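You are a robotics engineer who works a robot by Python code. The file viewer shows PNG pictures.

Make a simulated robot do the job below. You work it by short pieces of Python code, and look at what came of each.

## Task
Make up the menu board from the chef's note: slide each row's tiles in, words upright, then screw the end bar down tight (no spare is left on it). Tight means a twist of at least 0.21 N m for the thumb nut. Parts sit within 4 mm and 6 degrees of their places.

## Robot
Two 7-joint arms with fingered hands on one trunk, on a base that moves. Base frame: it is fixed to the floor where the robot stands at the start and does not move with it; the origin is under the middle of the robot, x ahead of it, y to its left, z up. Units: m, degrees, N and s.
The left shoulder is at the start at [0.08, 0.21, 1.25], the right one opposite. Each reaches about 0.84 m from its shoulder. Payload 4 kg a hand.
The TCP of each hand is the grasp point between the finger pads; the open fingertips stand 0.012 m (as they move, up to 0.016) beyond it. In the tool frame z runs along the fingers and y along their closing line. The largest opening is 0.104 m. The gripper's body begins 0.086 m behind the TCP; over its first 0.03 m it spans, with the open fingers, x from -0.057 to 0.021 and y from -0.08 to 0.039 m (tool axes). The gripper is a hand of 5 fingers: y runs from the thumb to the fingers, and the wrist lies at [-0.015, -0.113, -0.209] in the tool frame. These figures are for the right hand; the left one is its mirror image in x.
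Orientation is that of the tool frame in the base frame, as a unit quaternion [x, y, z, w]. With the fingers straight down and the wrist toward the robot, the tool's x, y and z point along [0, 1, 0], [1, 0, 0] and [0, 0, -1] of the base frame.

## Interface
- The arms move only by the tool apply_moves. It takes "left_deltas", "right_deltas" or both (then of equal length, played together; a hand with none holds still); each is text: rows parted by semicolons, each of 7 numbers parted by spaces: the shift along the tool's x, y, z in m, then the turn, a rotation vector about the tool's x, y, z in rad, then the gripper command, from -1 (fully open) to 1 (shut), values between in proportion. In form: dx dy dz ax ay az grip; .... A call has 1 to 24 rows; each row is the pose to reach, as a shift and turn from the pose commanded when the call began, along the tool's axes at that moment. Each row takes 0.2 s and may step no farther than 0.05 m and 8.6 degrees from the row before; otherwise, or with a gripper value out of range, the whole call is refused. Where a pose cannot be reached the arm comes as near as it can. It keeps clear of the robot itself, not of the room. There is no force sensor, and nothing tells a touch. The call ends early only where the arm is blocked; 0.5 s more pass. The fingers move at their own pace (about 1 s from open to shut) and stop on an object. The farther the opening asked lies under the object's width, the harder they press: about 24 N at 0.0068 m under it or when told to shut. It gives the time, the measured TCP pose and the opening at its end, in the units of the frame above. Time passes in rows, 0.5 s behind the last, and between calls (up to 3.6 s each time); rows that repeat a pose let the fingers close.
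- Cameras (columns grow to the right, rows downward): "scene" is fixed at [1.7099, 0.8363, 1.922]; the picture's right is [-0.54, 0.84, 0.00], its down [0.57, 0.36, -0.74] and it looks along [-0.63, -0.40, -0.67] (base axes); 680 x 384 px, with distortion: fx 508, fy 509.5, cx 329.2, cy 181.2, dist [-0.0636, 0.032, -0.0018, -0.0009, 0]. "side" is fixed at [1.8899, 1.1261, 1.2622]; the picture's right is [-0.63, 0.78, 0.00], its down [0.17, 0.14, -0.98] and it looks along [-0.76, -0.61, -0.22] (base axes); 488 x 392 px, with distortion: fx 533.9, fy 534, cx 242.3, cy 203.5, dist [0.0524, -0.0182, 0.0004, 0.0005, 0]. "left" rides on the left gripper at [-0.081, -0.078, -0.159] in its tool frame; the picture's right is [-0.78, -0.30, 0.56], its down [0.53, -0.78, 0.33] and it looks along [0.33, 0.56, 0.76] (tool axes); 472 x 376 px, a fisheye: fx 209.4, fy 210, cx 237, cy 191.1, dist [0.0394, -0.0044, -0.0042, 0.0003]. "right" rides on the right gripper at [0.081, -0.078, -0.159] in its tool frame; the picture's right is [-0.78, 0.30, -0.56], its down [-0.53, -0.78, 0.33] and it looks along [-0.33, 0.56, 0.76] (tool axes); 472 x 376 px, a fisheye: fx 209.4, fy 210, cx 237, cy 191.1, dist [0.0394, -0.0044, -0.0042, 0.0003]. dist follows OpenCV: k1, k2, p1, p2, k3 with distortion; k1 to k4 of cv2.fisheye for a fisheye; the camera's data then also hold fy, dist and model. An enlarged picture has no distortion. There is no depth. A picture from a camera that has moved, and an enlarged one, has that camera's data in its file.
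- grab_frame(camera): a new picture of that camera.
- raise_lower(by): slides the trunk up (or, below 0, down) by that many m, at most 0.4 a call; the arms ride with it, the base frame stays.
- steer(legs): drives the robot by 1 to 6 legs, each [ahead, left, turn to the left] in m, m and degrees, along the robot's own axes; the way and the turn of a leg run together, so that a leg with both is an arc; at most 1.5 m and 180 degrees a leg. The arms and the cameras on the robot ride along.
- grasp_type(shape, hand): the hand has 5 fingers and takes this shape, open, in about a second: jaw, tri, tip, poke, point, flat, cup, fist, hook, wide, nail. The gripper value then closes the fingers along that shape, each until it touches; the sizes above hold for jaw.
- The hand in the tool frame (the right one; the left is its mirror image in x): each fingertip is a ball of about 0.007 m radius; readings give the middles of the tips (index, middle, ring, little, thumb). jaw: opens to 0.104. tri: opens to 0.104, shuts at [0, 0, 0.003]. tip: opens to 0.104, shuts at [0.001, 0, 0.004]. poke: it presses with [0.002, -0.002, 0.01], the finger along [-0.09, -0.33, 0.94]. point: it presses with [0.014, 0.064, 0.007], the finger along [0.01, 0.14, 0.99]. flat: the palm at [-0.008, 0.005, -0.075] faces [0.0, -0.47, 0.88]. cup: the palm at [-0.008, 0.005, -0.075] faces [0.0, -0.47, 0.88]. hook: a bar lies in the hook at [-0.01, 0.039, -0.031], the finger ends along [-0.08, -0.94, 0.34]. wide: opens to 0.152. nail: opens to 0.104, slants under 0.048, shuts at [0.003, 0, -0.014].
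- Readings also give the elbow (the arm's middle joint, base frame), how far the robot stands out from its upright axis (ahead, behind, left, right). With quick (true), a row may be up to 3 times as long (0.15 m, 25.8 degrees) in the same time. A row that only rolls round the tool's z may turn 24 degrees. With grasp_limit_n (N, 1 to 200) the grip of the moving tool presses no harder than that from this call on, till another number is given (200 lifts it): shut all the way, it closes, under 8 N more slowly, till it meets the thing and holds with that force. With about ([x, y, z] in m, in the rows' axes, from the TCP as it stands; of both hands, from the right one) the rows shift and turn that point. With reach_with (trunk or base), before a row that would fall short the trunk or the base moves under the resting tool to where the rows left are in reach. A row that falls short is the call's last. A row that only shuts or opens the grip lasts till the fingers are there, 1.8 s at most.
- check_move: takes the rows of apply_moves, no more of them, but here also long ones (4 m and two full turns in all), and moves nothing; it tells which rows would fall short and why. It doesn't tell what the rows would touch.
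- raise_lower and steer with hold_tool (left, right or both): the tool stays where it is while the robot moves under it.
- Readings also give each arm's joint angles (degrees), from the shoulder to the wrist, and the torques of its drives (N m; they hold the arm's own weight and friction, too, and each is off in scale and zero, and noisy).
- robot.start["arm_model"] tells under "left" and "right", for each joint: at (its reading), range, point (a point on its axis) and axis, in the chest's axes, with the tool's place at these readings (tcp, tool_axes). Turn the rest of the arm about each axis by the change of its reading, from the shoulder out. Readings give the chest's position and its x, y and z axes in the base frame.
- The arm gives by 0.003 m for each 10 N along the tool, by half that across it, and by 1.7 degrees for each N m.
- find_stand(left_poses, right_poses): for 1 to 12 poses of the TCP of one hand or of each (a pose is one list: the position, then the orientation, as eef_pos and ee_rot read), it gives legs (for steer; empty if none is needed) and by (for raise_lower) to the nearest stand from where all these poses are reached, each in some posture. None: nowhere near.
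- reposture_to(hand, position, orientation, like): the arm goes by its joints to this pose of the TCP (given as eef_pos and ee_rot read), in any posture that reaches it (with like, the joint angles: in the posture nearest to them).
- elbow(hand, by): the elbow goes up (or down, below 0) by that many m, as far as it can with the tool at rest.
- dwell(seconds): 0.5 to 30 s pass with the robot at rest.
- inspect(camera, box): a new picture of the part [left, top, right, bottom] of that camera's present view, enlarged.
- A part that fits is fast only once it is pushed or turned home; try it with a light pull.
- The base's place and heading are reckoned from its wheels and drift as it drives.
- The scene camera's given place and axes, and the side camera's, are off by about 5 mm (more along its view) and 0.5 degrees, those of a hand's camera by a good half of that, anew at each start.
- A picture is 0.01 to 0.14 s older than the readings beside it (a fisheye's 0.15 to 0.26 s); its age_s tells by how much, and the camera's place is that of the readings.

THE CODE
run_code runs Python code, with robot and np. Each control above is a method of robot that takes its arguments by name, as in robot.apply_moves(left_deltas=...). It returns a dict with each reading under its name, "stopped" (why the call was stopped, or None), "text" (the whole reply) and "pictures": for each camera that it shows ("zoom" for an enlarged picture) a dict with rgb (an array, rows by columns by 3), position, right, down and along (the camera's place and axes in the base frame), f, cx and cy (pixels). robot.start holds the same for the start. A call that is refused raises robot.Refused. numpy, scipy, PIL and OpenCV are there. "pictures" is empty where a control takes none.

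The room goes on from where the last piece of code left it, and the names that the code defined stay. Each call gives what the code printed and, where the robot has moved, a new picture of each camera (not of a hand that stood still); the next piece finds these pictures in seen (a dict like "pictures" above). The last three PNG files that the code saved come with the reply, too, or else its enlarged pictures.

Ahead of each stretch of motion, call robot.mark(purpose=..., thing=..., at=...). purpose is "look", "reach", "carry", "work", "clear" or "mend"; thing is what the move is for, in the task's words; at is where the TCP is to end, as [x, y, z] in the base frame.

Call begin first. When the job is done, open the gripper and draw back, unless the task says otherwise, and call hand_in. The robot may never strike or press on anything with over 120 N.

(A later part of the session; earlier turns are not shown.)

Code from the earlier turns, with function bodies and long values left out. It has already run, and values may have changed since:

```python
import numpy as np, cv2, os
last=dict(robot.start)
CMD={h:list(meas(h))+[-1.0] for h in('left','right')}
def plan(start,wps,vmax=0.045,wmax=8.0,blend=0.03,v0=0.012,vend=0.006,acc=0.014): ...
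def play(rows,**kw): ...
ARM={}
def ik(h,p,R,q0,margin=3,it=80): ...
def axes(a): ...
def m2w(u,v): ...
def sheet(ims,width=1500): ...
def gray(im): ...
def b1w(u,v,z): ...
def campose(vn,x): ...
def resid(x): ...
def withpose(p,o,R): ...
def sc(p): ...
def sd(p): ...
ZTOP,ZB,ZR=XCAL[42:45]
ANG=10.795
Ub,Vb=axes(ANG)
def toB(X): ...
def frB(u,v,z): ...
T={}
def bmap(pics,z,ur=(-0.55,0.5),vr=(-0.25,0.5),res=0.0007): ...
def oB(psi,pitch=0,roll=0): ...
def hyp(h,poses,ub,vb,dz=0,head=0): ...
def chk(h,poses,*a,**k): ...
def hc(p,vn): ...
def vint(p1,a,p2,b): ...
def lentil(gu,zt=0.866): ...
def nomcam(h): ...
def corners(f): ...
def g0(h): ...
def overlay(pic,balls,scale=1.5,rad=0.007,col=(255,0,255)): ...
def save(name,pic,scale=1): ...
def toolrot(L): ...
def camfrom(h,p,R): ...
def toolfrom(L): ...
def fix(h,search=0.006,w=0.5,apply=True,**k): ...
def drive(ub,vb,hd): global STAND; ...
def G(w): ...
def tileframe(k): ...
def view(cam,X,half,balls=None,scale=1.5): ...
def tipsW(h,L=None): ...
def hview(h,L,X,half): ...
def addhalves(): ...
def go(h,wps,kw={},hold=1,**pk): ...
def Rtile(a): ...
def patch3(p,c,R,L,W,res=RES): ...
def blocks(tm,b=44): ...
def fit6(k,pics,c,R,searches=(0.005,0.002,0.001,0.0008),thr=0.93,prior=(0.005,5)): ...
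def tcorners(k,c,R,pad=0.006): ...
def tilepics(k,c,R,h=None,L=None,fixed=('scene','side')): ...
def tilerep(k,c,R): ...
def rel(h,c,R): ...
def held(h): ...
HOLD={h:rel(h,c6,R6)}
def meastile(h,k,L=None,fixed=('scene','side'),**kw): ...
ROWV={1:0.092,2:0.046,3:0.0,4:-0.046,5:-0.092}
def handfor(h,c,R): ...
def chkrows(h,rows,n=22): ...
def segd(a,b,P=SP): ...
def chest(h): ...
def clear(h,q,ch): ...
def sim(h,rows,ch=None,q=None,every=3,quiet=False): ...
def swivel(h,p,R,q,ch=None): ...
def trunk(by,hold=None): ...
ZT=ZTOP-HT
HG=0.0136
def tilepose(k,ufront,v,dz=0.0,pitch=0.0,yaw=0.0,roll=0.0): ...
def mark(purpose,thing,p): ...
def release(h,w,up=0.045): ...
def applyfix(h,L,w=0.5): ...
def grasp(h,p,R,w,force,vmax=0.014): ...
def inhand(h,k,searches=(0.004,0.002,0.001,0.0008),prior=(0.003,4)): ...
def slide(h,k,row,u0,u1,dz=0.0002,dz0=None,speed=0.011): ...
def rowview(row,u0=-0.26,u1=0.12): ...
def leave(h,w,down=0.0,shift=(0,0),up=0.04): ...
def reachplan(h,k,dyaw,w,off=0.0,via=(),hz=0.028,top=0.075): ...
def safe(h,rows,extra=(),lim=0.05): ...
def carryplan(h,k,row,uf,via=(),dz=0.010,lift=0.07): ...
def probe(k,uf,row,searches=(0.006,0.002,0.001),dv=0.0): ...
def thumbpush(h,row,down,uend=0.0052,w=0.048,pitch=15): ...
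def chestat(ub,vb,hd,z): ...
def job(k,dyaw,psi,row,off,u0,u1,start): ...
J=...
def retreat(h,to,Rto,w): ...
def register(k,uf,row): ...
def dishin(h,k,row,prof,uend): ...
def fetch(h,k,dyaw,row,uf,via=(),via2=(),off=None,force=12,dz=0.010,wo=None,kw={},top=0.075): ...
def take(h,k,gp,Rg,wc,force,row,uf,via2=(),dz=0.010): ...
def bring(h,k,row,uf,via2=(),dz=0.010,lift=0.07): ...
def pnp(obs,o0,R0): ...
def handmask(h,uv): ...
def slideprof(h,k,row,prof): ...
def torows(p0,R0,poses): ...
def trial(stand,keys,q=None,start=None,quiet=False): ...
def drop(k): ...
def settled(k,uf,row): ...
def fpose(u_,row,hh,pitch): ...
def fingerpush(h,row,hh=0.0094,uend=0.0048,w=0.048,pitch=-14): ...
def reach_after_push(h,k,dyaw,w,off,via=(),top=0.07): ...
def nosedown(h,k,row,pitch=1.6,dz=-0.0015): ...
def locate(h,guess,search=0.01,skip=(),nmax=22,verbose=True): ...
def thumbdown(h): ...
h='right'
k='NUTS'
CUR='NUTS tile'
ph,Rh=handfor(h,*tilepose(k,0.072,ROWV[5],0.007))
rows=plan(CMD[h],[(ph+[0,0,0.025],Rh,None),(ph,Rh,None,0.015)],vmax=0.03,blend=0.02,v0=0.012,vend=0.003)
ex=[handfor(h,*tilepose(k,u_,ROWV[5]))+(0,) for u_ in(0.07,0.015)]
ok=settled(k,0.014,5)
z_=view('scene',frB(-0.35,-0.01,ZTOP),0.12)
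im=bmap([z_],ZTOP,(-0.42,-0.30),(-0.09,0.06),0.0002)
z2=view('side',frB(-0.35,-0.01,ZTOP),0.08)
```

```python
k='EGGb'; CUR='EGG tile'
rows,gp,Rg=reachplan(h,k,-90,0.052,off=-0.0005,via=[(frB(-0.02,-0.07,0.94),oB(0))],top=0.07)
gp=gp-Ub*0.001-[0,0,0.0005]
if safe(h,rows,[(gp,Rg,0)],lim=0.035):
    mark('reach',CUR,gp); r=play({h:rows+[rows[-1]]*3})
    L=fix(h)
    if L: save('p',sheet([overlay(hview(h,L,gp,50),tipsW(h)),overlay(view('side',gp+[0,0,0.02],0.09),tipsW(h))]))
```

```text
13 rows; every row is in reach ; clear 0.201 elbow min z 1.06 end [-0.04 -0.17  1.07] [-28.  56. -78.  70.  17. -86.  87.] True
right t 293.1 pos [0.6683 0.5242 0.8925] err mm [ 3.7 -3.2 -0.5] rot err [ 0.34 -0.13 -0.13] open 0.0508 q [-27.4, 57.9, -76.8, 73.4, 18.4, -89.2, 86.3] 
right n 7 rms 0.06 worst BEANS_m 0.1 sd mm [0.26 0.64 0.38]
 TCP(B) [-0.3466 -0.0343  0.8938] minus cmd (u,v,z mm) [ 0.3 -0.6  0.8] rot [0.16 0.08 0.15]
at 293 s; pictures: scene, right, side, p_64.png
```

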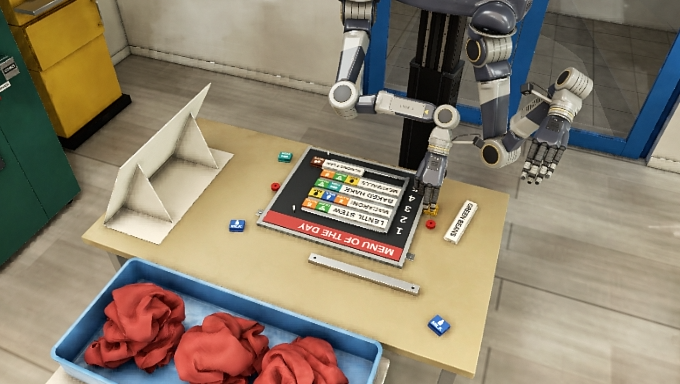

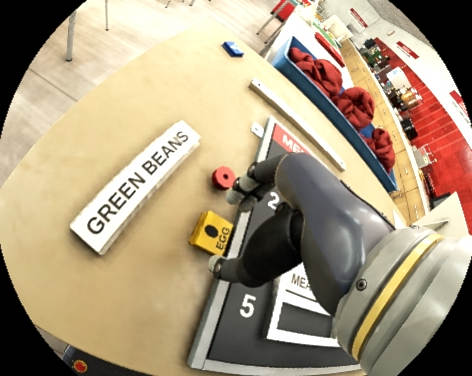

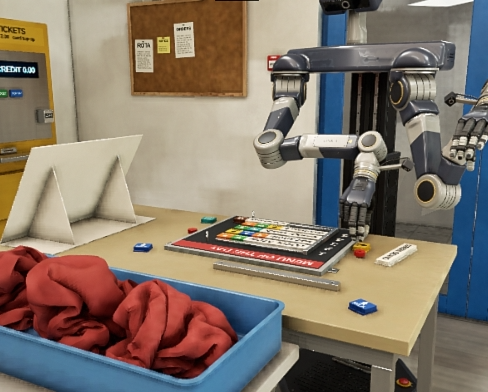

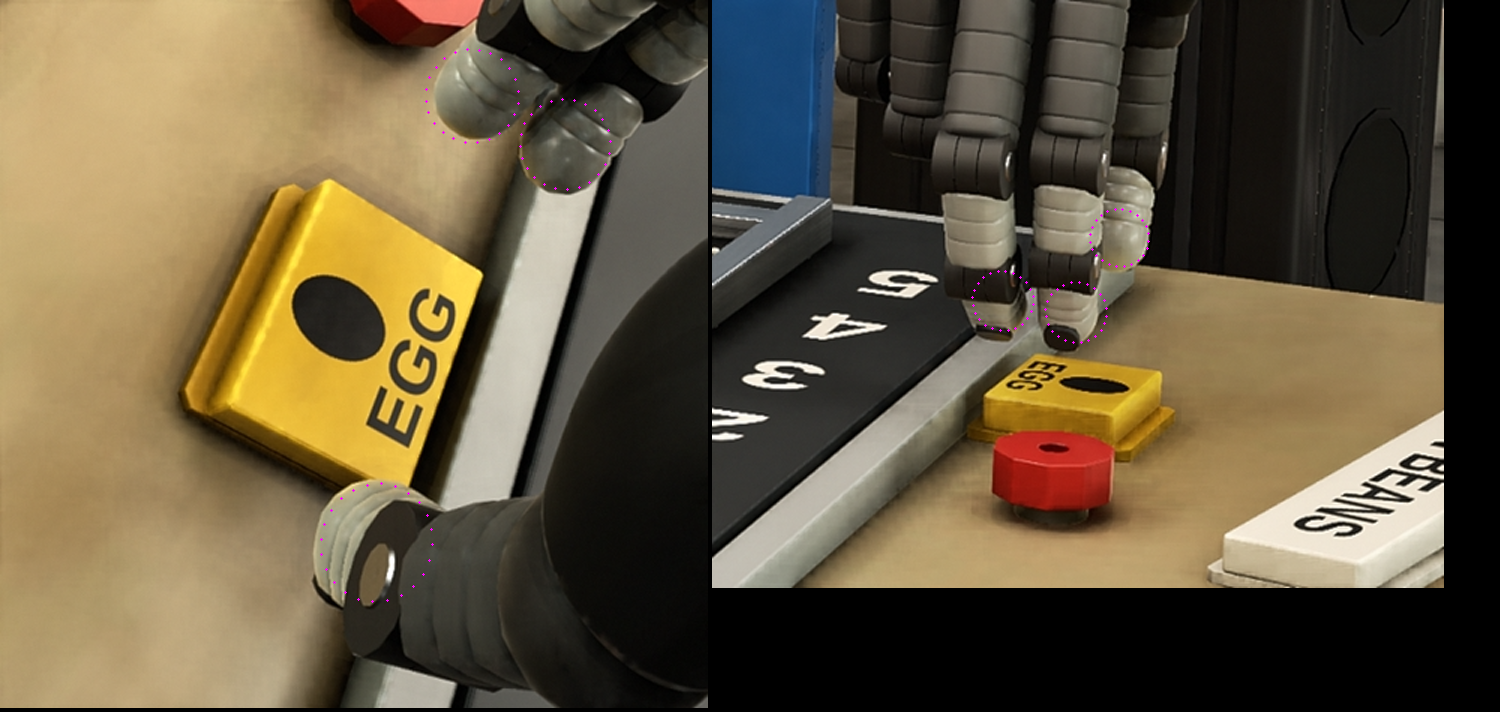

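```python
r=grasp(h,gp,Rg,0.030,12); drop(k); HOLD[h]=rel(h,T[k][0],Rtile(T[k][1])); ps=inhand(h,k)
if 0.032<r['right_opening']<0.042:
    ph,Rh=handfor(h,*tilepose(k,0.0735,ROWV[5],0.009))
    p0=CMD[h][0]
    wps=[(p0-Ub*0.003+[0,0,0.016],None,None),(p0+[0,0,0.075],None,None),(ph+[0,0,0.05],Rh,None),(ph,Rh,None,0.018)]
    rows=plan(CMD[h],wps,vmax=0.045,wmax=8.3,blend=0.04,v0=0.008,vend=0.003)
    ex=[handfor(h,*tilepose(k,u_,ROWV[5]))+(0,) for u_ in(0.07,0.003)]
    print('min tile-bottom over stud',min([p_[2]-0.015 for p_,_,_ in rows if abs(toB(p_)[0]-0.015)<0.05]))
    if safe(h,rows,ex,lim=0.035):
        mark('carry',CUR,ph); r=play({h:rows+[rows[-1]]*3}); L=fix(h); ps=inhand(h,k); H1=HOLD[h]; ps2=meastile(h,k)
        save('p',sheet([overlay(view('side',frB(0.07,ROWV[5],ZB+0.015),0.07),tipsW(h)),overlay(ps[0],[],1.0)]))
```

```text
right t 295.5 pos [0.6669 0.5259 0.8638] err mm [ 2.5 -2.5 -0.7] rot err [ 0.34 -0.13 -0.13] open 0.0362 q [-27.9, 56.0, -78.8, 70.3, 17.2, -85.4, 88.1] 
[[0.0075, 0.0246, 0.0049], [-0.0093, 0.0254, 0.0033]] [-0.0004, -0.0244, 0.0021]
 fit EGGb blocks [15] med 0.01 sd [0.53 0.4  0.96] [0.88 0.81 0.39]
  EGGb centre(B) [-0.3477 -0.0324  0.863 ] yaw 87.13 rear up -0.14 top side up -0.70 front [-0.3487 -0.0524  0.8631] rear [-0.3467 -0.0125  0.863 ]
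  in hand [-0.2  1.3  1.4]
min tile-bottom over stud 0.9229300399941275
18 rows; every row is in reach ; clear 0.158 elbow min z 1.08 end [ 0.19 -0.18  1.15] [  23.   71. -109.  101.   54. -112.  161.] True
right t 300.5 pos [0.6912 0.082  0.8838] err mm [ 1.4 -3.1 -4. ] rot err [-0.02 -0.1  -0.43] open 0.036 q [33.8, 80.9, -117.1, 105.8, 57.1, -100.9, 157.4] 
right n 2 rms 0.04 worst CELa 0.04 sd mm [0.71 0.72 1.04]
 TCP(B) [ 0.0934 -0.0905  0.8869] minus cmd (u,v,z mm) [ 1.2  1.3 -0.8] rot [-0.01 -0.   -0.04]
 fit EGGb blocks [16] med 0.02 sd [0.37 0.55 0.96] [0.74 0.85 0.35]
  EGGb centre(B) [ 0.0938 -0.0906  0.8852] yaw 1.25 rear up -0.21 top side up -1.04 front [ 0.0738 -0.0911  0.8853] rear [ 0.1138 -0.0902  0.8851]
  in hand [-0.2  0.4  1.7]
 fit EGGb blocks [17, 11] med 0.03 sd [0.1  0.08 0.07] [0.32 0.37 0.29]
  EGGb centre(B) [ 0.093  -0.0913  0.8844] yaw 1.35 rear up -0.18 top side up -0.81 front [ 0.0731 -0.0918  0.8845] rear [ 0.113  -0.0908  0.8843]
  in hand [-0.8 -0.4  2.5] [126.6 126.8   2. ]
at 301 s; pictures: scene, right, side, p_65.png
```

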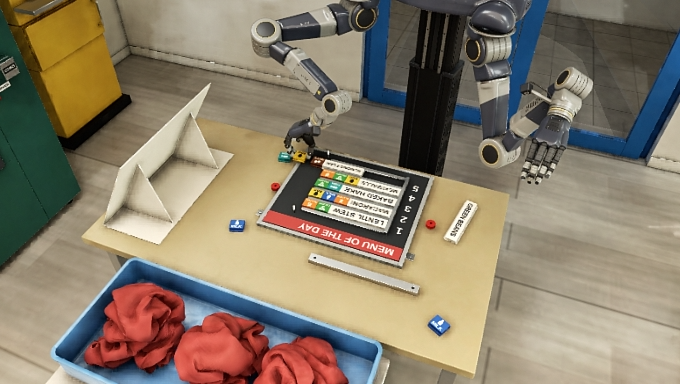

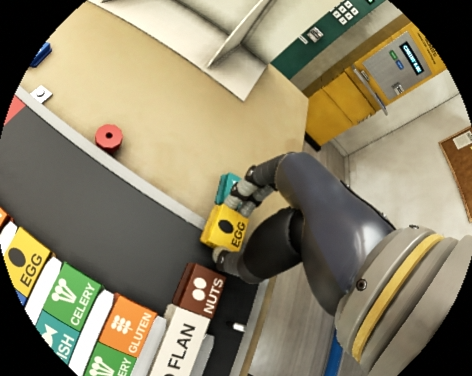

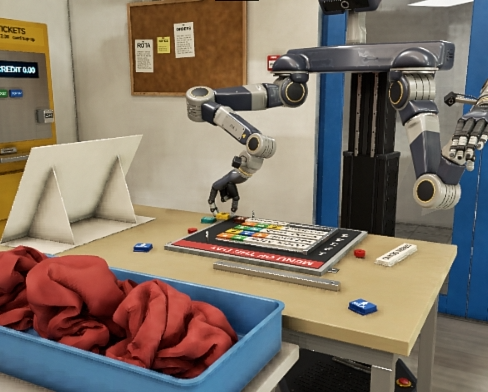

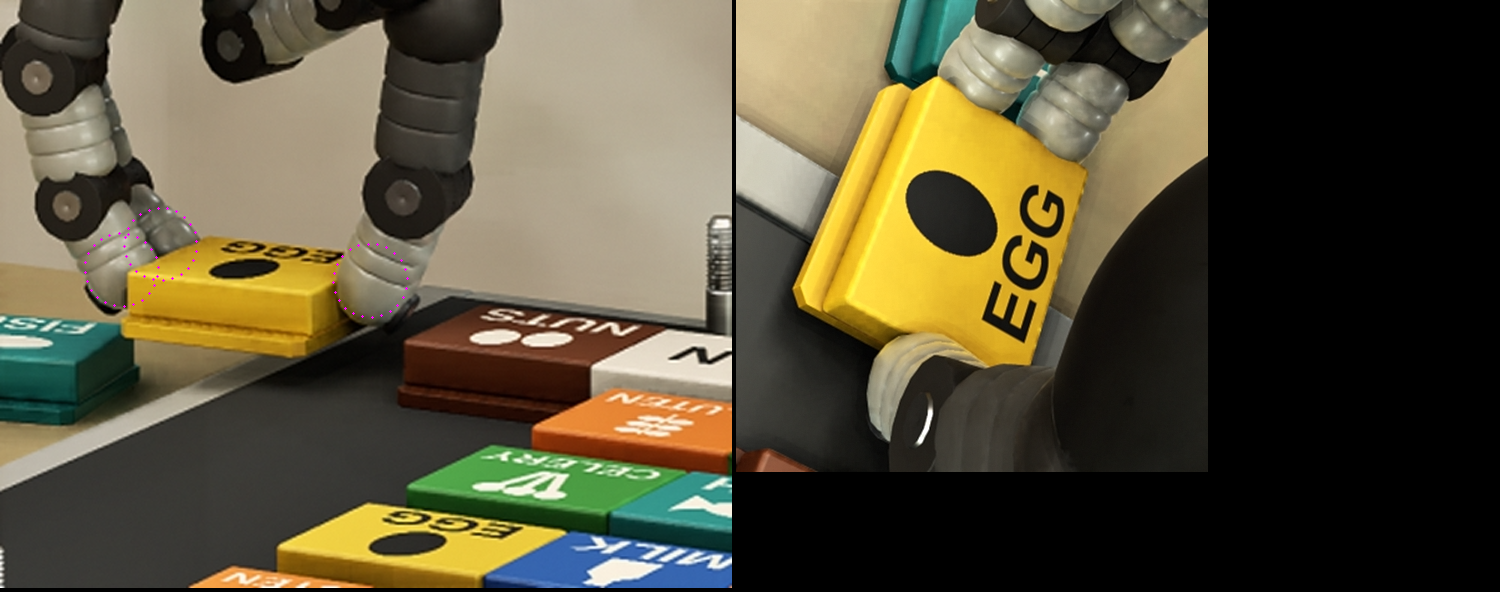

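```python
r=slideprof(h,k,5,[(0.0715,0.0007,0.005),(0.045,0.0,0.007),(0.003,-0.0009,0.008)])
ok=settled(k,0.003,5); print(ok)
f=probe('NUTS',-0.051,5)
save('p',sheet([overlay(view('side',frB(0.01,ROWV[5],ZB+0.015),0.07),tipsW(h)),view('scene',frB(0.0,ROWV[5],ZB+0.015),0.09)['rgb']]))
```

```text
right t 303.4 pos [0.6774 0.1515 0.8778] err mm [-0.1 -1.3 -1.2] rot err [ 0.09 -0.07 -0.33] open 0.036 q [20.9, 75.1, -112.5, 101.7, 59.6, -107.9, 166.5] 
 fit EGGb blocks [18, 11] med 0.02 sd [0.1  0.07 0.07] [0.31 0.36 0.27]
  EGGb centre(B) [ 0.0218 -0.0925  0.8777] yaw -0.07 rear up -0.00 top side up -0.04 front [ 0.0018 -0.0925  0.8777] rear [ 0.0418 -0.0926  0.8777]
True
 fit NUTS blocks [28, 28] med 0.03 sd [0.07 0.05 0.04] [0.17 0.22 0.18]
  NUTS centre(B) [-0.0329 -0.0919  0.8773] yaw -0.56 rear up -0.10 top side up -0.11 front [-0.0529 -0.0918  0.8774] rear [-0.0129 -0.0921  0.8773]
at 303 s; pictures: scene, right, side, p_66.png
```

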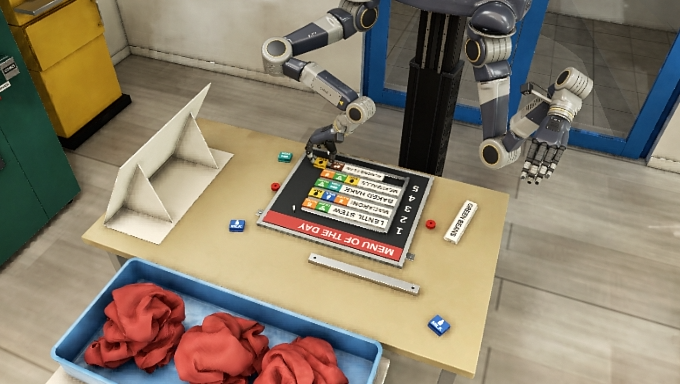

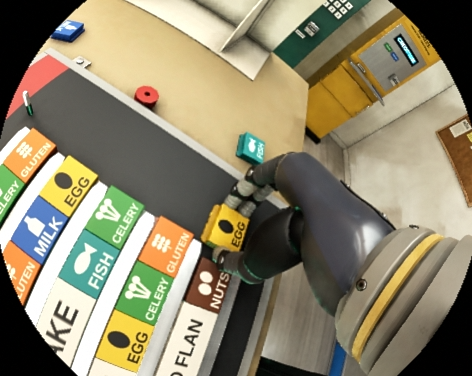

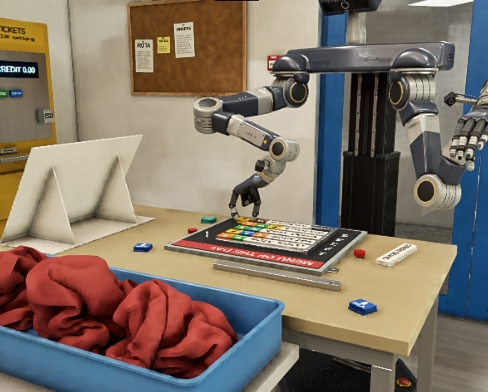

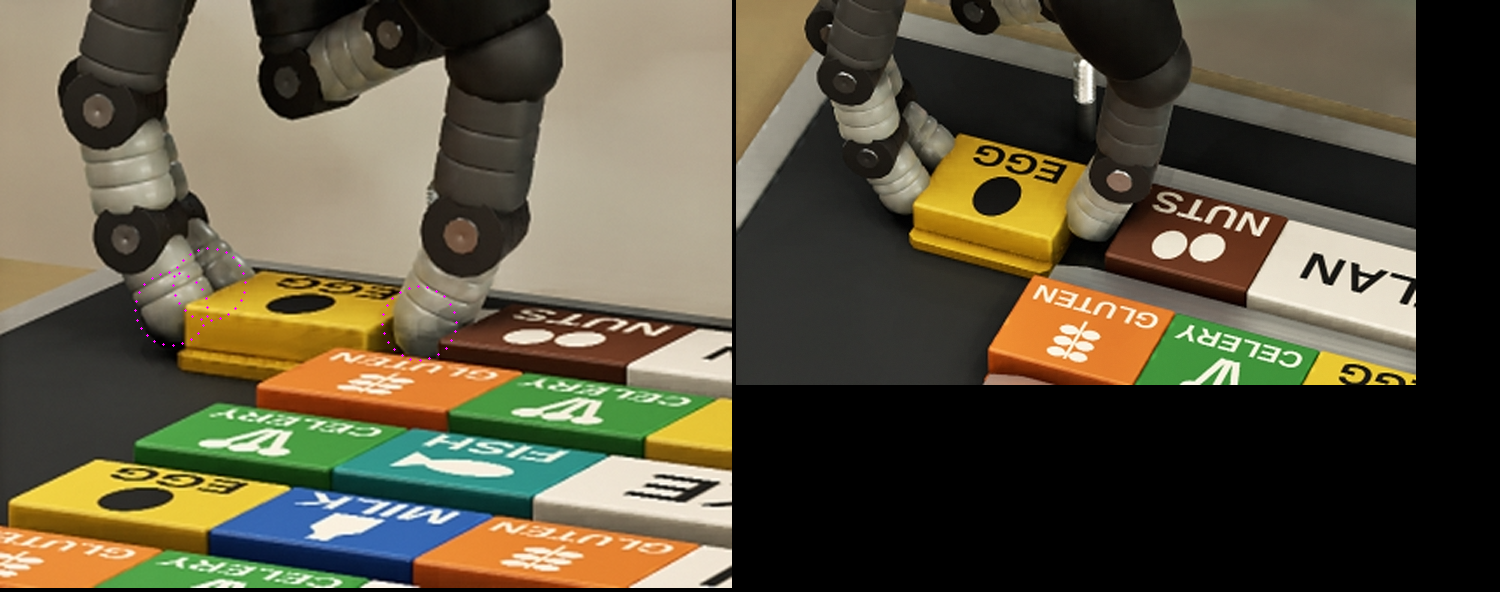

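```python
r=leave(h,0.05,down=0.0004,up=0.055)
probe('EGGb',0.002,5)
T['BAR']=[frB(-0.2375,0.2645,0.865),ANG]; ROWV[0]=0.0
J['BAR']=('BAR',0,90,3,0,0.015,0.015)
st=(frB(0.02,-0.03,0.935),-90)
for s in [(-0.2,-0.34,0,1.246),(-0.2,-0.36,0,1.246),(-0.2,-0.37,-5,1.246),(-0.2,-0.35,-5,1.246),(-0.2,-0.33,-11,1.246),(-0.2,-0.35,-11,1.246),(-0.2,-0.37,-11,1.246)]:
    trial(s,['MILKb','BAR'],start=st)
```

```text
right t 305.6 pos [0.6772 0.152  0.9323] err mm [-0.3 -0.8 -1.3] rot err [ 0.11 -0.18 -0.33] open 0.0498 q [20.5, 84.6, -109.3, 106.2, 69.4, -109.3, 167.6] 
 fit EGGb blocks [18, 13] med 0.03 sd [0.09 0.07 0.07] [0.27 0.34 0.27]
  EGGb centre(B) [ 0.0218 -0.0923  0.8773] yaw 0.51 rear up 0.16 top side up 0.03 front [ 0.0018 -0.0925  0.8772] rear [ 0.0418 -0.0921  0.8774]
(-0.2, -0.34, 0, 1.246) MILKb c0.10 z1.21 J1=79 | BAR c0.13 z1.29 J1=61
(-0.2, -0.36, 0, 1.246) MILKb c0.10 z1.21 J1=75 | BAR!20-20/29 c0.14 z1.28 J1=57
(-0.2, -0.37, -5, 1.246) MILKb c0.10 z1.20 J1=65 | BAR c0.10 z1.20 J1=62
(-0.2, -0.35, -5, 1.246) MILKb c0.10 z1.21 J1=68 | BAR c0.09 z1.21 J1=65
(-0.2, -0.33, -11, 1.246) MILKb c0.10 z1.21 J1=61 | BAR c0.09 z1.21 J1=58
(-0.2, -0.35, -11, 1.246) MILKb c0.10 z1.20 J1=59 | BAR c0.09 z1.20 J1=55
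(-0.2, -0.37, -11, 1.246) MILKb c0.10 z1.20 J1=56 | BAR c0.10 z1.20 J1=52
at 306 s; pictures: scene, right, side, 1217_zoom.png, 1218_zoom.png
```

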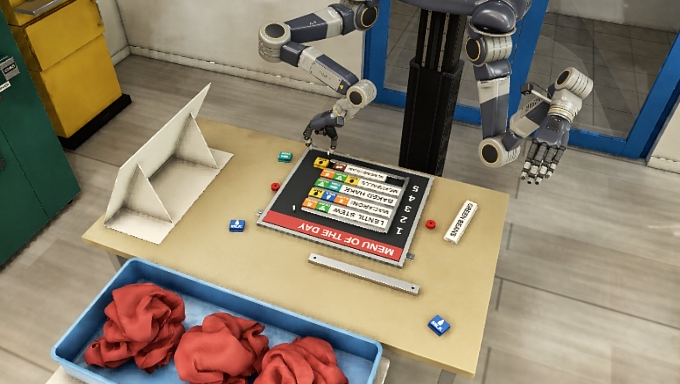

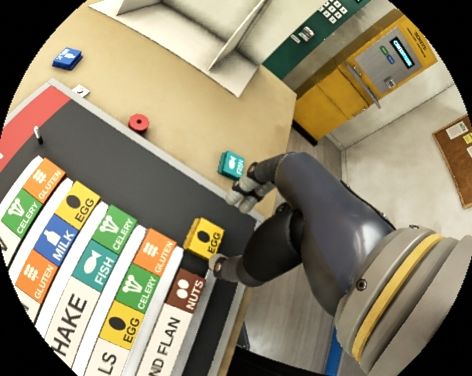

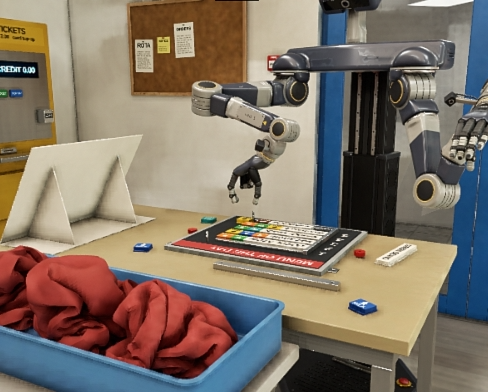

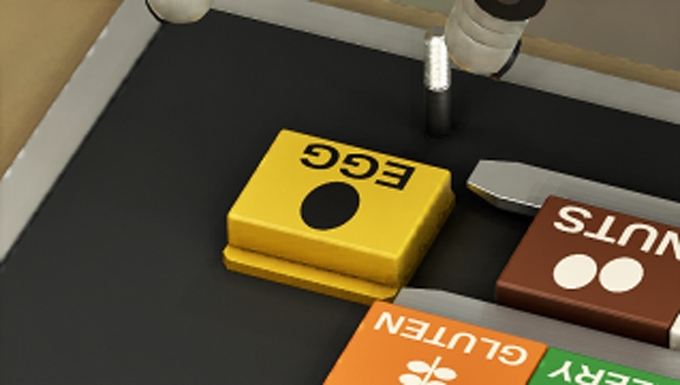

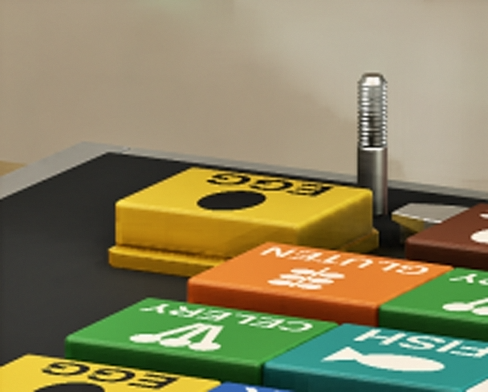

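```python
STUD={'far':(0.0154,0.1316),'near':(0.0144,-0.1318)}
def yawspan(stand,uv,z=0.897,q0=(40,65,-105,105,40,-75,60),margin=7,verbose=False):
    ch=chestat(*stand); p=frB(*uv,z); f=lambda psi,q:ik('right',ch[1].inv().apply(p-ch[0]),ch[1].inv()*oB(psi),q,margin=margin)
    q,ok=f(0,np.array(q0,float))
    if not ok: return None
    res=[]
    for sg in(1,-1):
        qq=q.copy(); psi=0; info=(1,2)
        while abs(psi)<200:
            q2,ok=f(psi+sg*6,qq); d,e=clear('right',q2,ch)
            if not ok or np.abs(q2-qq).max()>14 or d<0.04 or e[2]<0.99: break
            qq=q2; psi+=sg*6
        res.append(psi)
        if verbose: print(psi,qq.round(),ok,round(d,3),e.round(2))
    return res
for s in [(-0.2,-0.33,-11,1.246),(-0.2,-0.35,-5,1.246),(-0.2,-0.35,-11,1.246),(-0.2,-0.37,-11,1.246),(-0.2,-0.33,0,1.246),(-0.2,-0.31,-20,1.246),(-0.2,-0.44,-11,1.246),(-0.2,-0.5,-11,1.246),(-0.2,-0.56,-5,1.246),(-0.2,-0.6,-5,1.246),(-0.2,-0.44,-30,1.246)]:
    print(s,'far',yawspan(s,STUD['far']),'near',yawspan(s,STUD['near']))
yawspan((-0.2,-0.35,-11,1.246),STUD['far'],verbose=True)
a=ARM['right']; print(a['T'].T@a['ax'][6], a['T'].T@(a['pt'][6]-a['tcp']))
```

```text
(-0.2, -0.33, -11, 1.246) far [186, -120] near None
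(-0.2, -0.35, -5, 1.246) far [36, -120] near None
(-0.2, -0.35, -11, 1.246) far [180, -126] near None
(-0.2, -0.37, -11, 1.246) far [156, -138] near None
(-0.2, -0.33, 0, 1.246) far [36, -108] near None
(-0.2, -0.31, -20, 1.246) far [180, -126] near None
(-0.2, -0.44, -11, 1.246) far [96, -114] near [48, -36]
(-0.2, -0.5, -11, 1.246) far [66, -78] near [42, -48]
(-0.2, -0.56, -5, 1.246) far [48, -60] near [36, -102]
(-0.2, -0.6, -5, 1.246) far [24, -36] near [36, -114]
(-0.2, -0.44, -30, 1.246) far [60, -72] near [42, -48]
180 [  -1.   80. -111.   26.  114. -108. -165.] False 0.208 [ 0.1  -0.03  1.2 ]
-126 [   2.   80. -104.   49.   81. -108.  164.] False 0.217 [ 0.1  -0.02  1.2 ]
[-0.0001  0.6018  0.7986] [-0.015  -0.0714 -0.1534]
at 306 s; pictures: none, as the robot has not moved
```

```python
k='MILKb'; CUR='MILK tile'
c,a,u,v=tileframe(k); mark('reach',CUR,np.r_[c[:2],ZT+HG])
r=drive(-0.2,-0.35,-11)
L=fix(h,search=0.02,w=1.0)
rows,gp,Rg=reachplan(h,k,90,0.053,top=0.07)
gp=gp-[0,0,0.0005]
print(np.array([toB(p_) for p_,_,_ in rows]).round(3))
ok=safe(h,rows,[(gp,Rg,0)],lim=0.035)
```

```text
leg [0.0914 0.0146] 0.29499999999999993 now [-0.1949 -0.3473  0.    ] -10.895 None
left t 307.3 pos [0.7415 0.7657 1.0964] err mm [-1.4 -4.8 -0. ] rot err [-0.06 -0.11 -0.18] open 0.1039 q [55.4, 33.5, 16.2, 118.9, 50.1, -115.7, -33.3] 
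right t 307.3 pos [0.7692 0.1668 0.9313] err mm [-4.5  1.7 -2.3] rot err [ 0.11 -0.3  -0.49] open 0.0498 q [20.5, 84.5, -109.3, 106.3, 69.3, -109.4, 167.7] 
right n 11 rms 0.16 worst CELa 0.27 sd mm [0.68 0.88 0.29]
 TCP(B) [0.0222 0.0027 0.9334] minus cmd (u,v,z mm) [-7.1 -2.9 -0.2] rot [-0.13 -0.09 -0.11]
[[0.036 0.028 0.934]
 [0.055 0.063 0.934]
 [0.075 0.1   0.934]
 [0.095 0.136 0.934]
 [0.115 0.172 0.935]
 [0.133 0.206 0.935]
 [0.145 0.226 0.932]
 [0.148 0.232 0.919]
 [0.148 0.232 0.902]
 [0.148 0.232 0.893]]
10 rows; every row is in reach ; clear 0.140 elbow min z 1.20 end [ 0.18 -0.06  1.2 ] [  17.   80. -115.   53.   59.  -74.  110.] True
at 307 s; pictures: scene, right, left, side, 1228_zoom.png, 1229_zoom.png, 1230_zoom.png
```

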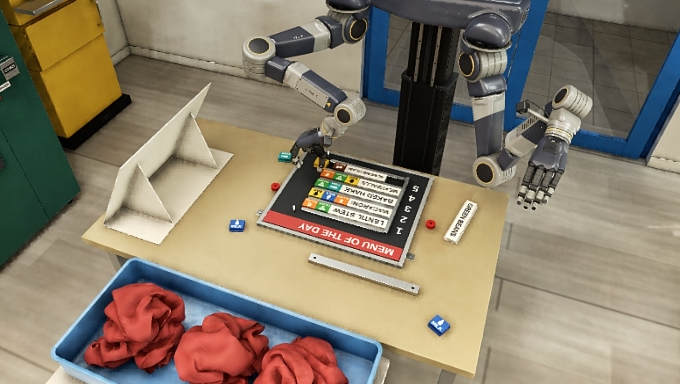

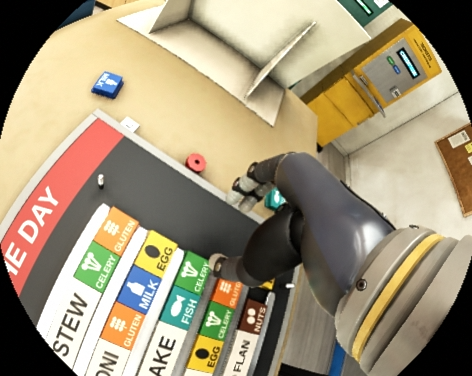

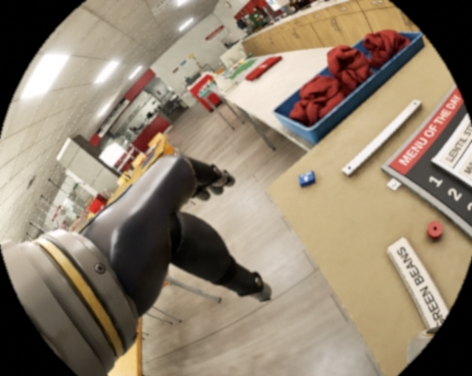

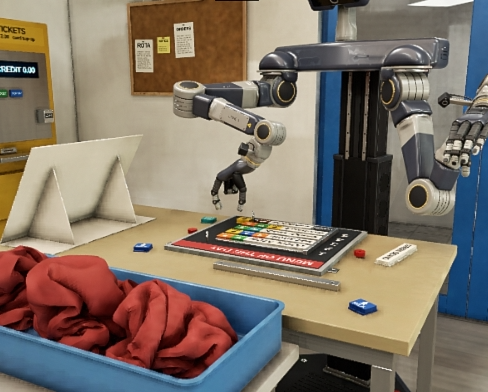

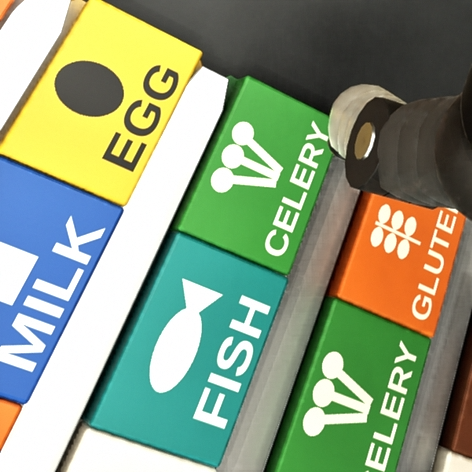

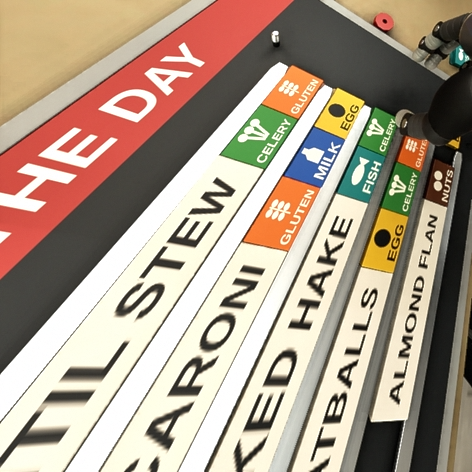

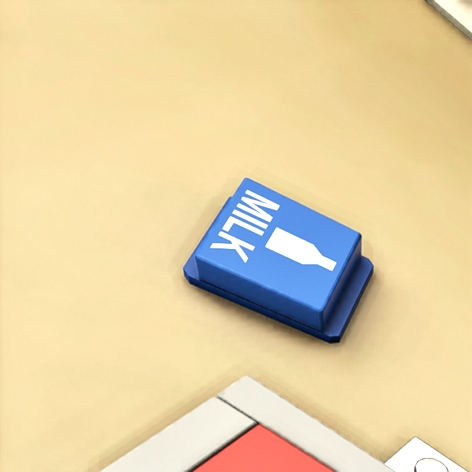

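```python
mark('reach',CUR,gp); r=play({h:rows+[rows[-1]]*3})
L=fix(h)
if L: save('p',sheet([overlay(hview(h,L,gp,50),tipsW(h)),overlay(view('side',gp+[0,0,0.02],0.09),tipsW(h))]))
```

```text
right t 310.0 pos [1.0187 0.0847 0.8929] err mm [ 0.3 -6.6 -0.1] rot err [ 0.2  -0.3  -0.51] open 0.0512 q [18.6, 85.0, -115.2, 56.6, 61.9, -75.1, 110.7] 
too few ['MILKb'] ['MILKb']
at 310 s; pictures: scene, right, side, 1235_zoom.png
```

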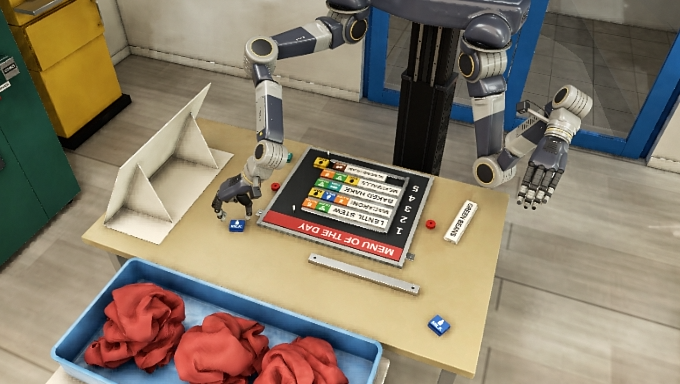

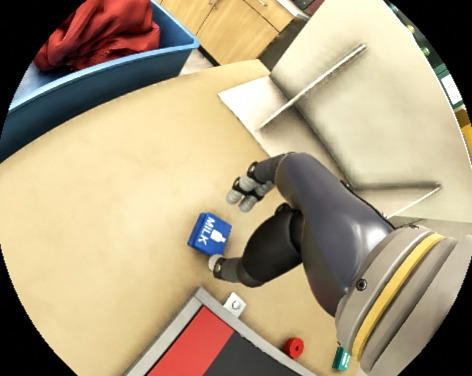

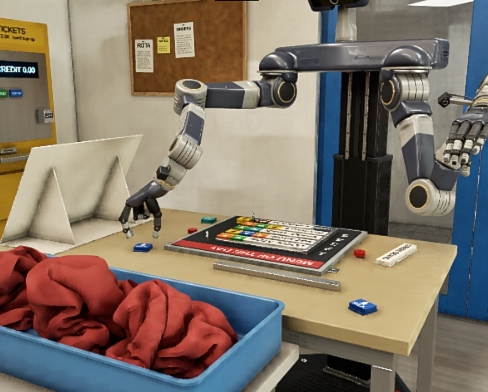

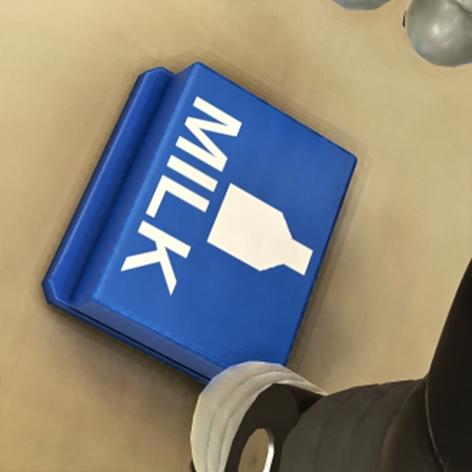

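```python
full=robot.grab_frame(camera=h)['pictures'][h]; o,R=camfrom(h,*CMD[h][:2]); Lf=dict(full=withpose(full,o,R),o=o,R=R)
c0,R0=T[k][0],Rtile(T[k][1]); ps=tilepics(k,c0,R0,h,Lf,()); f=fit6(k,ps,c0,R0,searches=(0.006,0.002,0.001,0.0008),prior=(0.003,2))
tilerep(k,*f); d=c0-f[0]; print('true - seen (u,v,z mm)',np.array([d@Ub,d@Vb,d[2]])*1000)
save('p',sheet([overlay(view('scene',gp+[0,0,0.02],0.07),tipsW(h)),overlay(view('side',gp+[0,0,0.02],0.06),tipsW(h))]))
```

```text
fit MILKb blocks [20] med 0.02 sd [0.14 0.53 0.95] [0.77 0.73 0.28]
  MILKb centre(B) [0.1469 0.233  0.8616] yaw -160.94 rear up 0.10 top side up 0.40 front [0.1658 0.2395 0.8615] rear [0.128  0.2265 0.8616]
true - seen (u,v,z mm) [ 0.7661 -0.8948  1.7769]
at 310 s; pictures: p_67.png
```

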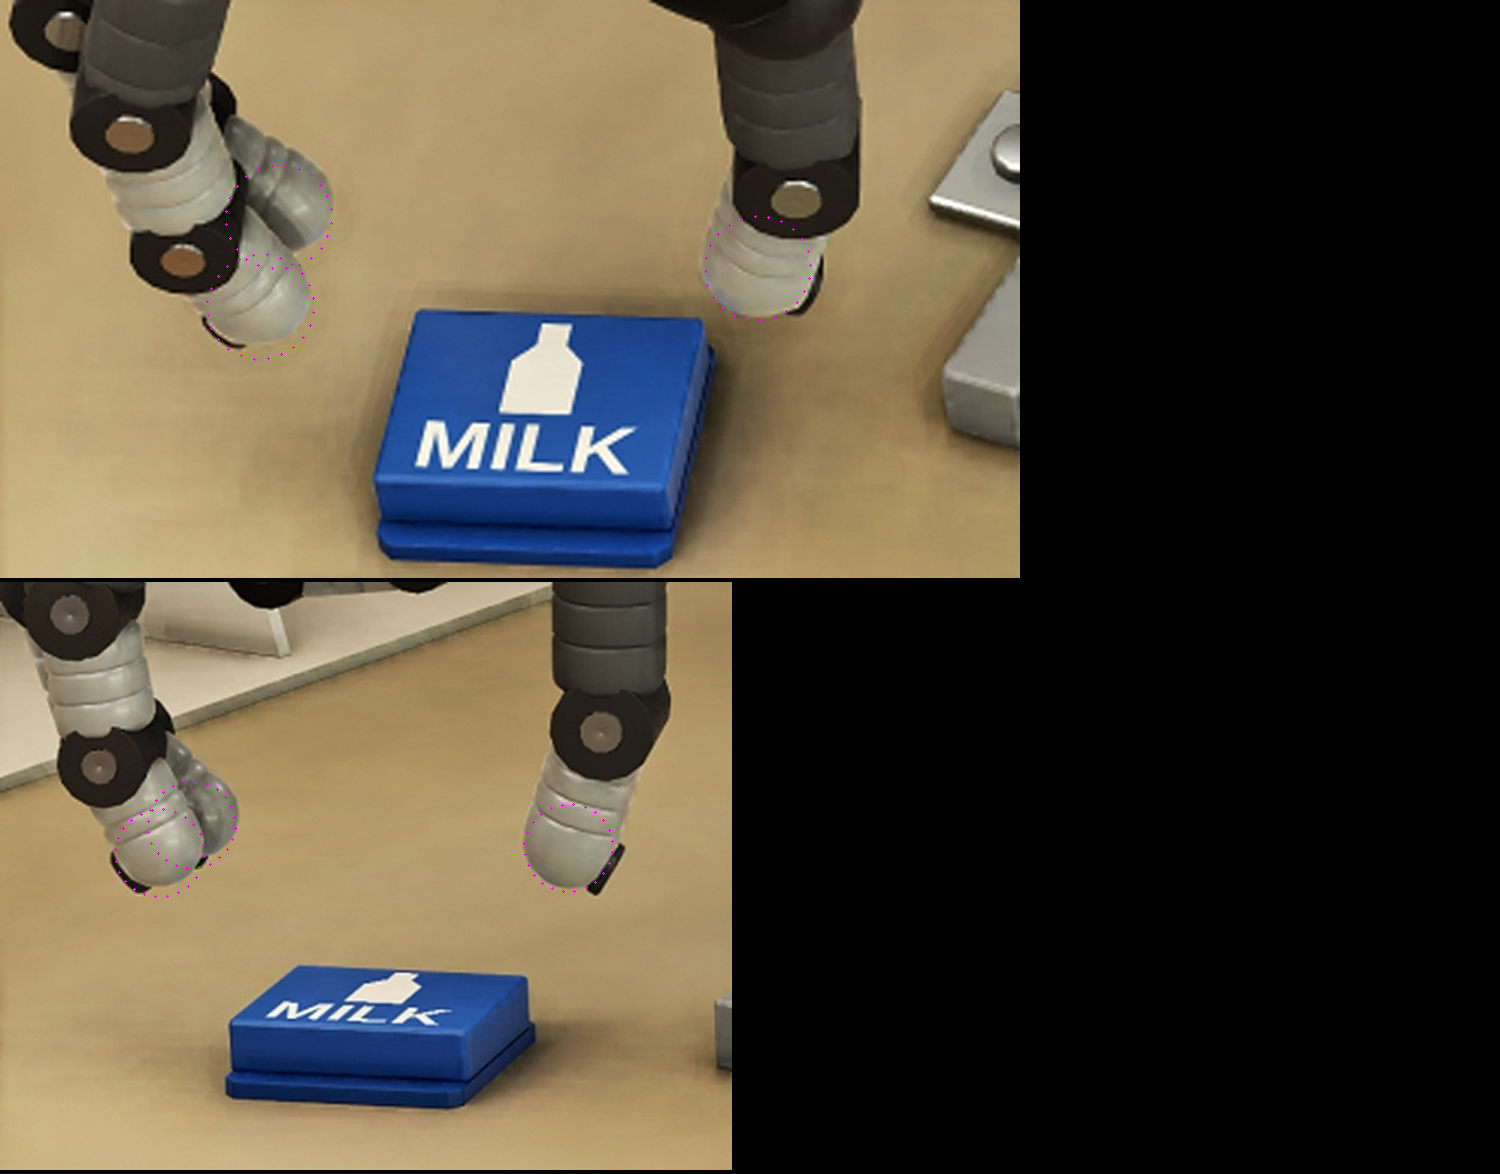

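```python
CMD[h][0]=CMD[h][0]+d*0.7
ok=take(h,k,gp,Rg,0.030,12,5,0.064,via2=[(frB(0.11,0.07,0.94),oB(5))],dz=0.009)
if ok: H1=HOLD[h]; ps2=meastile(h,k)
```

```text
right t 312.5 pos [1.0174 0.0863 0.8634] err mm [-1.  -5.  -1.1] rot err [ 0.2  -0.3  -0.51] open 0.0351 q [16.9, 81.0, -116.6, 52.8, 60.2, -72.3, 111.8] 
[[0.0092, 0.0242, 0.0032], [-0.0093, 0.0237, 0.0032]] [0.0002, -0.0257, 0.0033]
 fit MILKb blocks [20] med 0.04 sd [0.15 0.56 0.84] [0.73 0.68 0.3 ]
  MILKb centre(B) [0.147  0.2327 0.863 ] yaw -160.76 rear up 0.18 top side up 1.60 front [0.1659 0.2393 0.863 ] rear [0.1282 0.2261 0.8631]
  in hand [ 0.8 -0.4  1.4]
26 rows; every row is in reach ; clear 0.095 elbow min z 1.22 end [ 0.28 -0.17  1.33] [  49.  103. -144.  111.  -21.   26.   71.] True
right t 320.1 pos [0.6887 0.0893 0.8849] err mm [-0.1 -4.4 -2.9] rot err [-0.01 -0.23 -0.47] open 0.0345 q [87.2, 54.9, -99.8, 105.0, 90.6, -85.5, -80.5] 
right n 8 rms 0.10 worst MAC_f 0.17 sd mm [0.5  0.31 0.59]
 TCP(B) [ 0.0835 -0.0916  0.886 ] minus cmd (u,v,z mm) [-0.1 -0.4 -1.8] rot [ 0.2  -0.05 -0.06]
 fit MILKb blocks [20] med 0.03 sd [0.28 0.46 0.82] [0.7  0.68 0.29]
  MILKb centre(B) [ 0.0845 -0.0928  0.8844] yaw 0.19 rear up 0.35 top side up -1.05 front [ 0.0645 -0.0929  0.8843] rear [ 0.1045 -0.0927  0.8845]
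  in hand [ 1.2 -1.   1.6]
 fit MILKb blocks [2, 15] med 0.05 sd [0.25 0.21 0.09] [0.48 0.39 0.43]
  MILKb centre(B) [ 0.0844 -0.0928  0.8845] yaw 0.05 rear up 0.12 top side up -1.09 front [ 0.0644 -0.0928  0.8844] rear [ 0.1044 -0.0928  0.8845]
  in hand [ 1.1 -1.   1.6] [-126.6  127.3   -0.2]
at 320 s; pictures: scene, right, side, p_68.png
```

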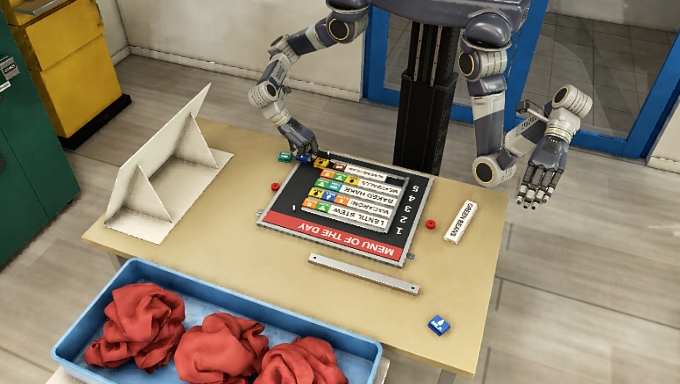

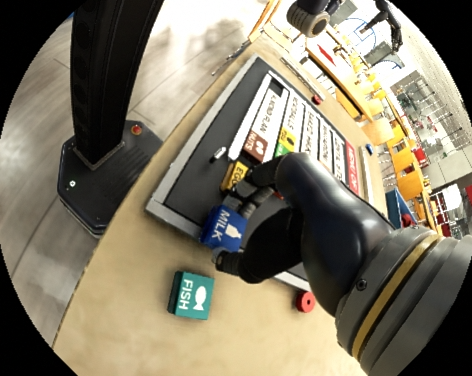

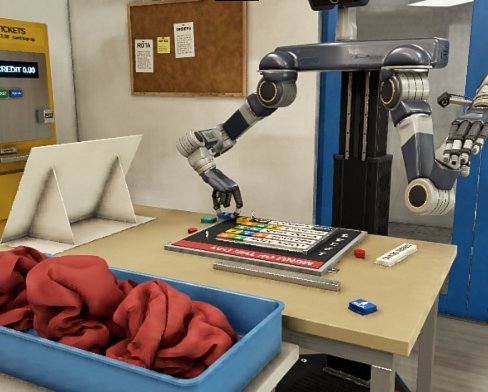

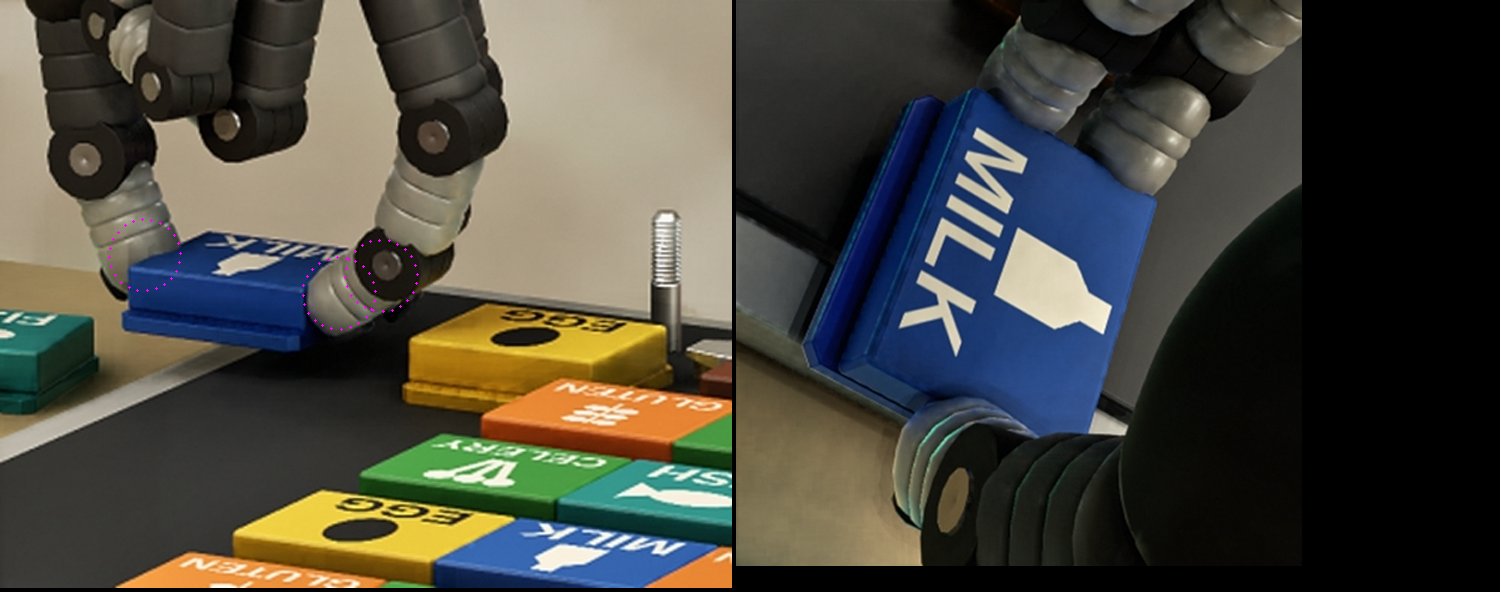

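```python
prof=[(0.0625,0.0006,0.005),(0.04,-0.0002,0.007),(0.013,-0.001,0.007)]
ex=[handfor(h,*tilepose(k,u_,ROWV[5],dz_))+(0,) for u_,dz_,_ in prof]+[(frB(-0.026,ROWV[5],0.886),oB(90,15),0)]
print(chk(h,ex))
r=slideprof(h,k,5,prof)
ok=settled(k,0.013,5); print(ok)
f=probe('EGGb',-0.041,5)
save('p',sheet([overlay(view('side',frB(0.01,ROWV[5],ZB+0.015),0.07),tipsW(h)),view('scene',frB(0.0,ROWV[5],ZB+0.015),0.09)['rgb']]))
```

```text
every row is in reach
right t 322.3 pos [0.6802 0.1401 0.8781] err mm [ 0.7 -4.3  0.2] rot err [ 0.44  0.18 -0.39] open 0.0341 q [85.1, 51.4, -104.2, 110.0, 85.2, -80.5, -73.5] 
 fit MILKb blocks [0, 18] med 0.04 sd [3.9  3.16 1.24] [0.33 0.37 0.32]
  MILKb centre(B) [ 0.0328 -0.0921  0.8778] yaw -1.01 rear up -0.39 top side up 0.01 front [ 0.0128 -0.0917  0.8779] rear [ 0.0528 -0.0924  0.8776]
True
 fit EGGb blocks [14, 10] med 0.05 sd [0.11 0.08 0.08] [0.43 0.37 0.33]
  EGGb centre(B) [-0.0256 -0.0921  0.8773] yaw 0.93 rear up 0.16 top side up 0.02 front [-0.0456 -0.0925  0.8772] rear [-0.0056 -0.0918  0.8773]
at 322 s; pictures: scene, right, side, p_69.png
```

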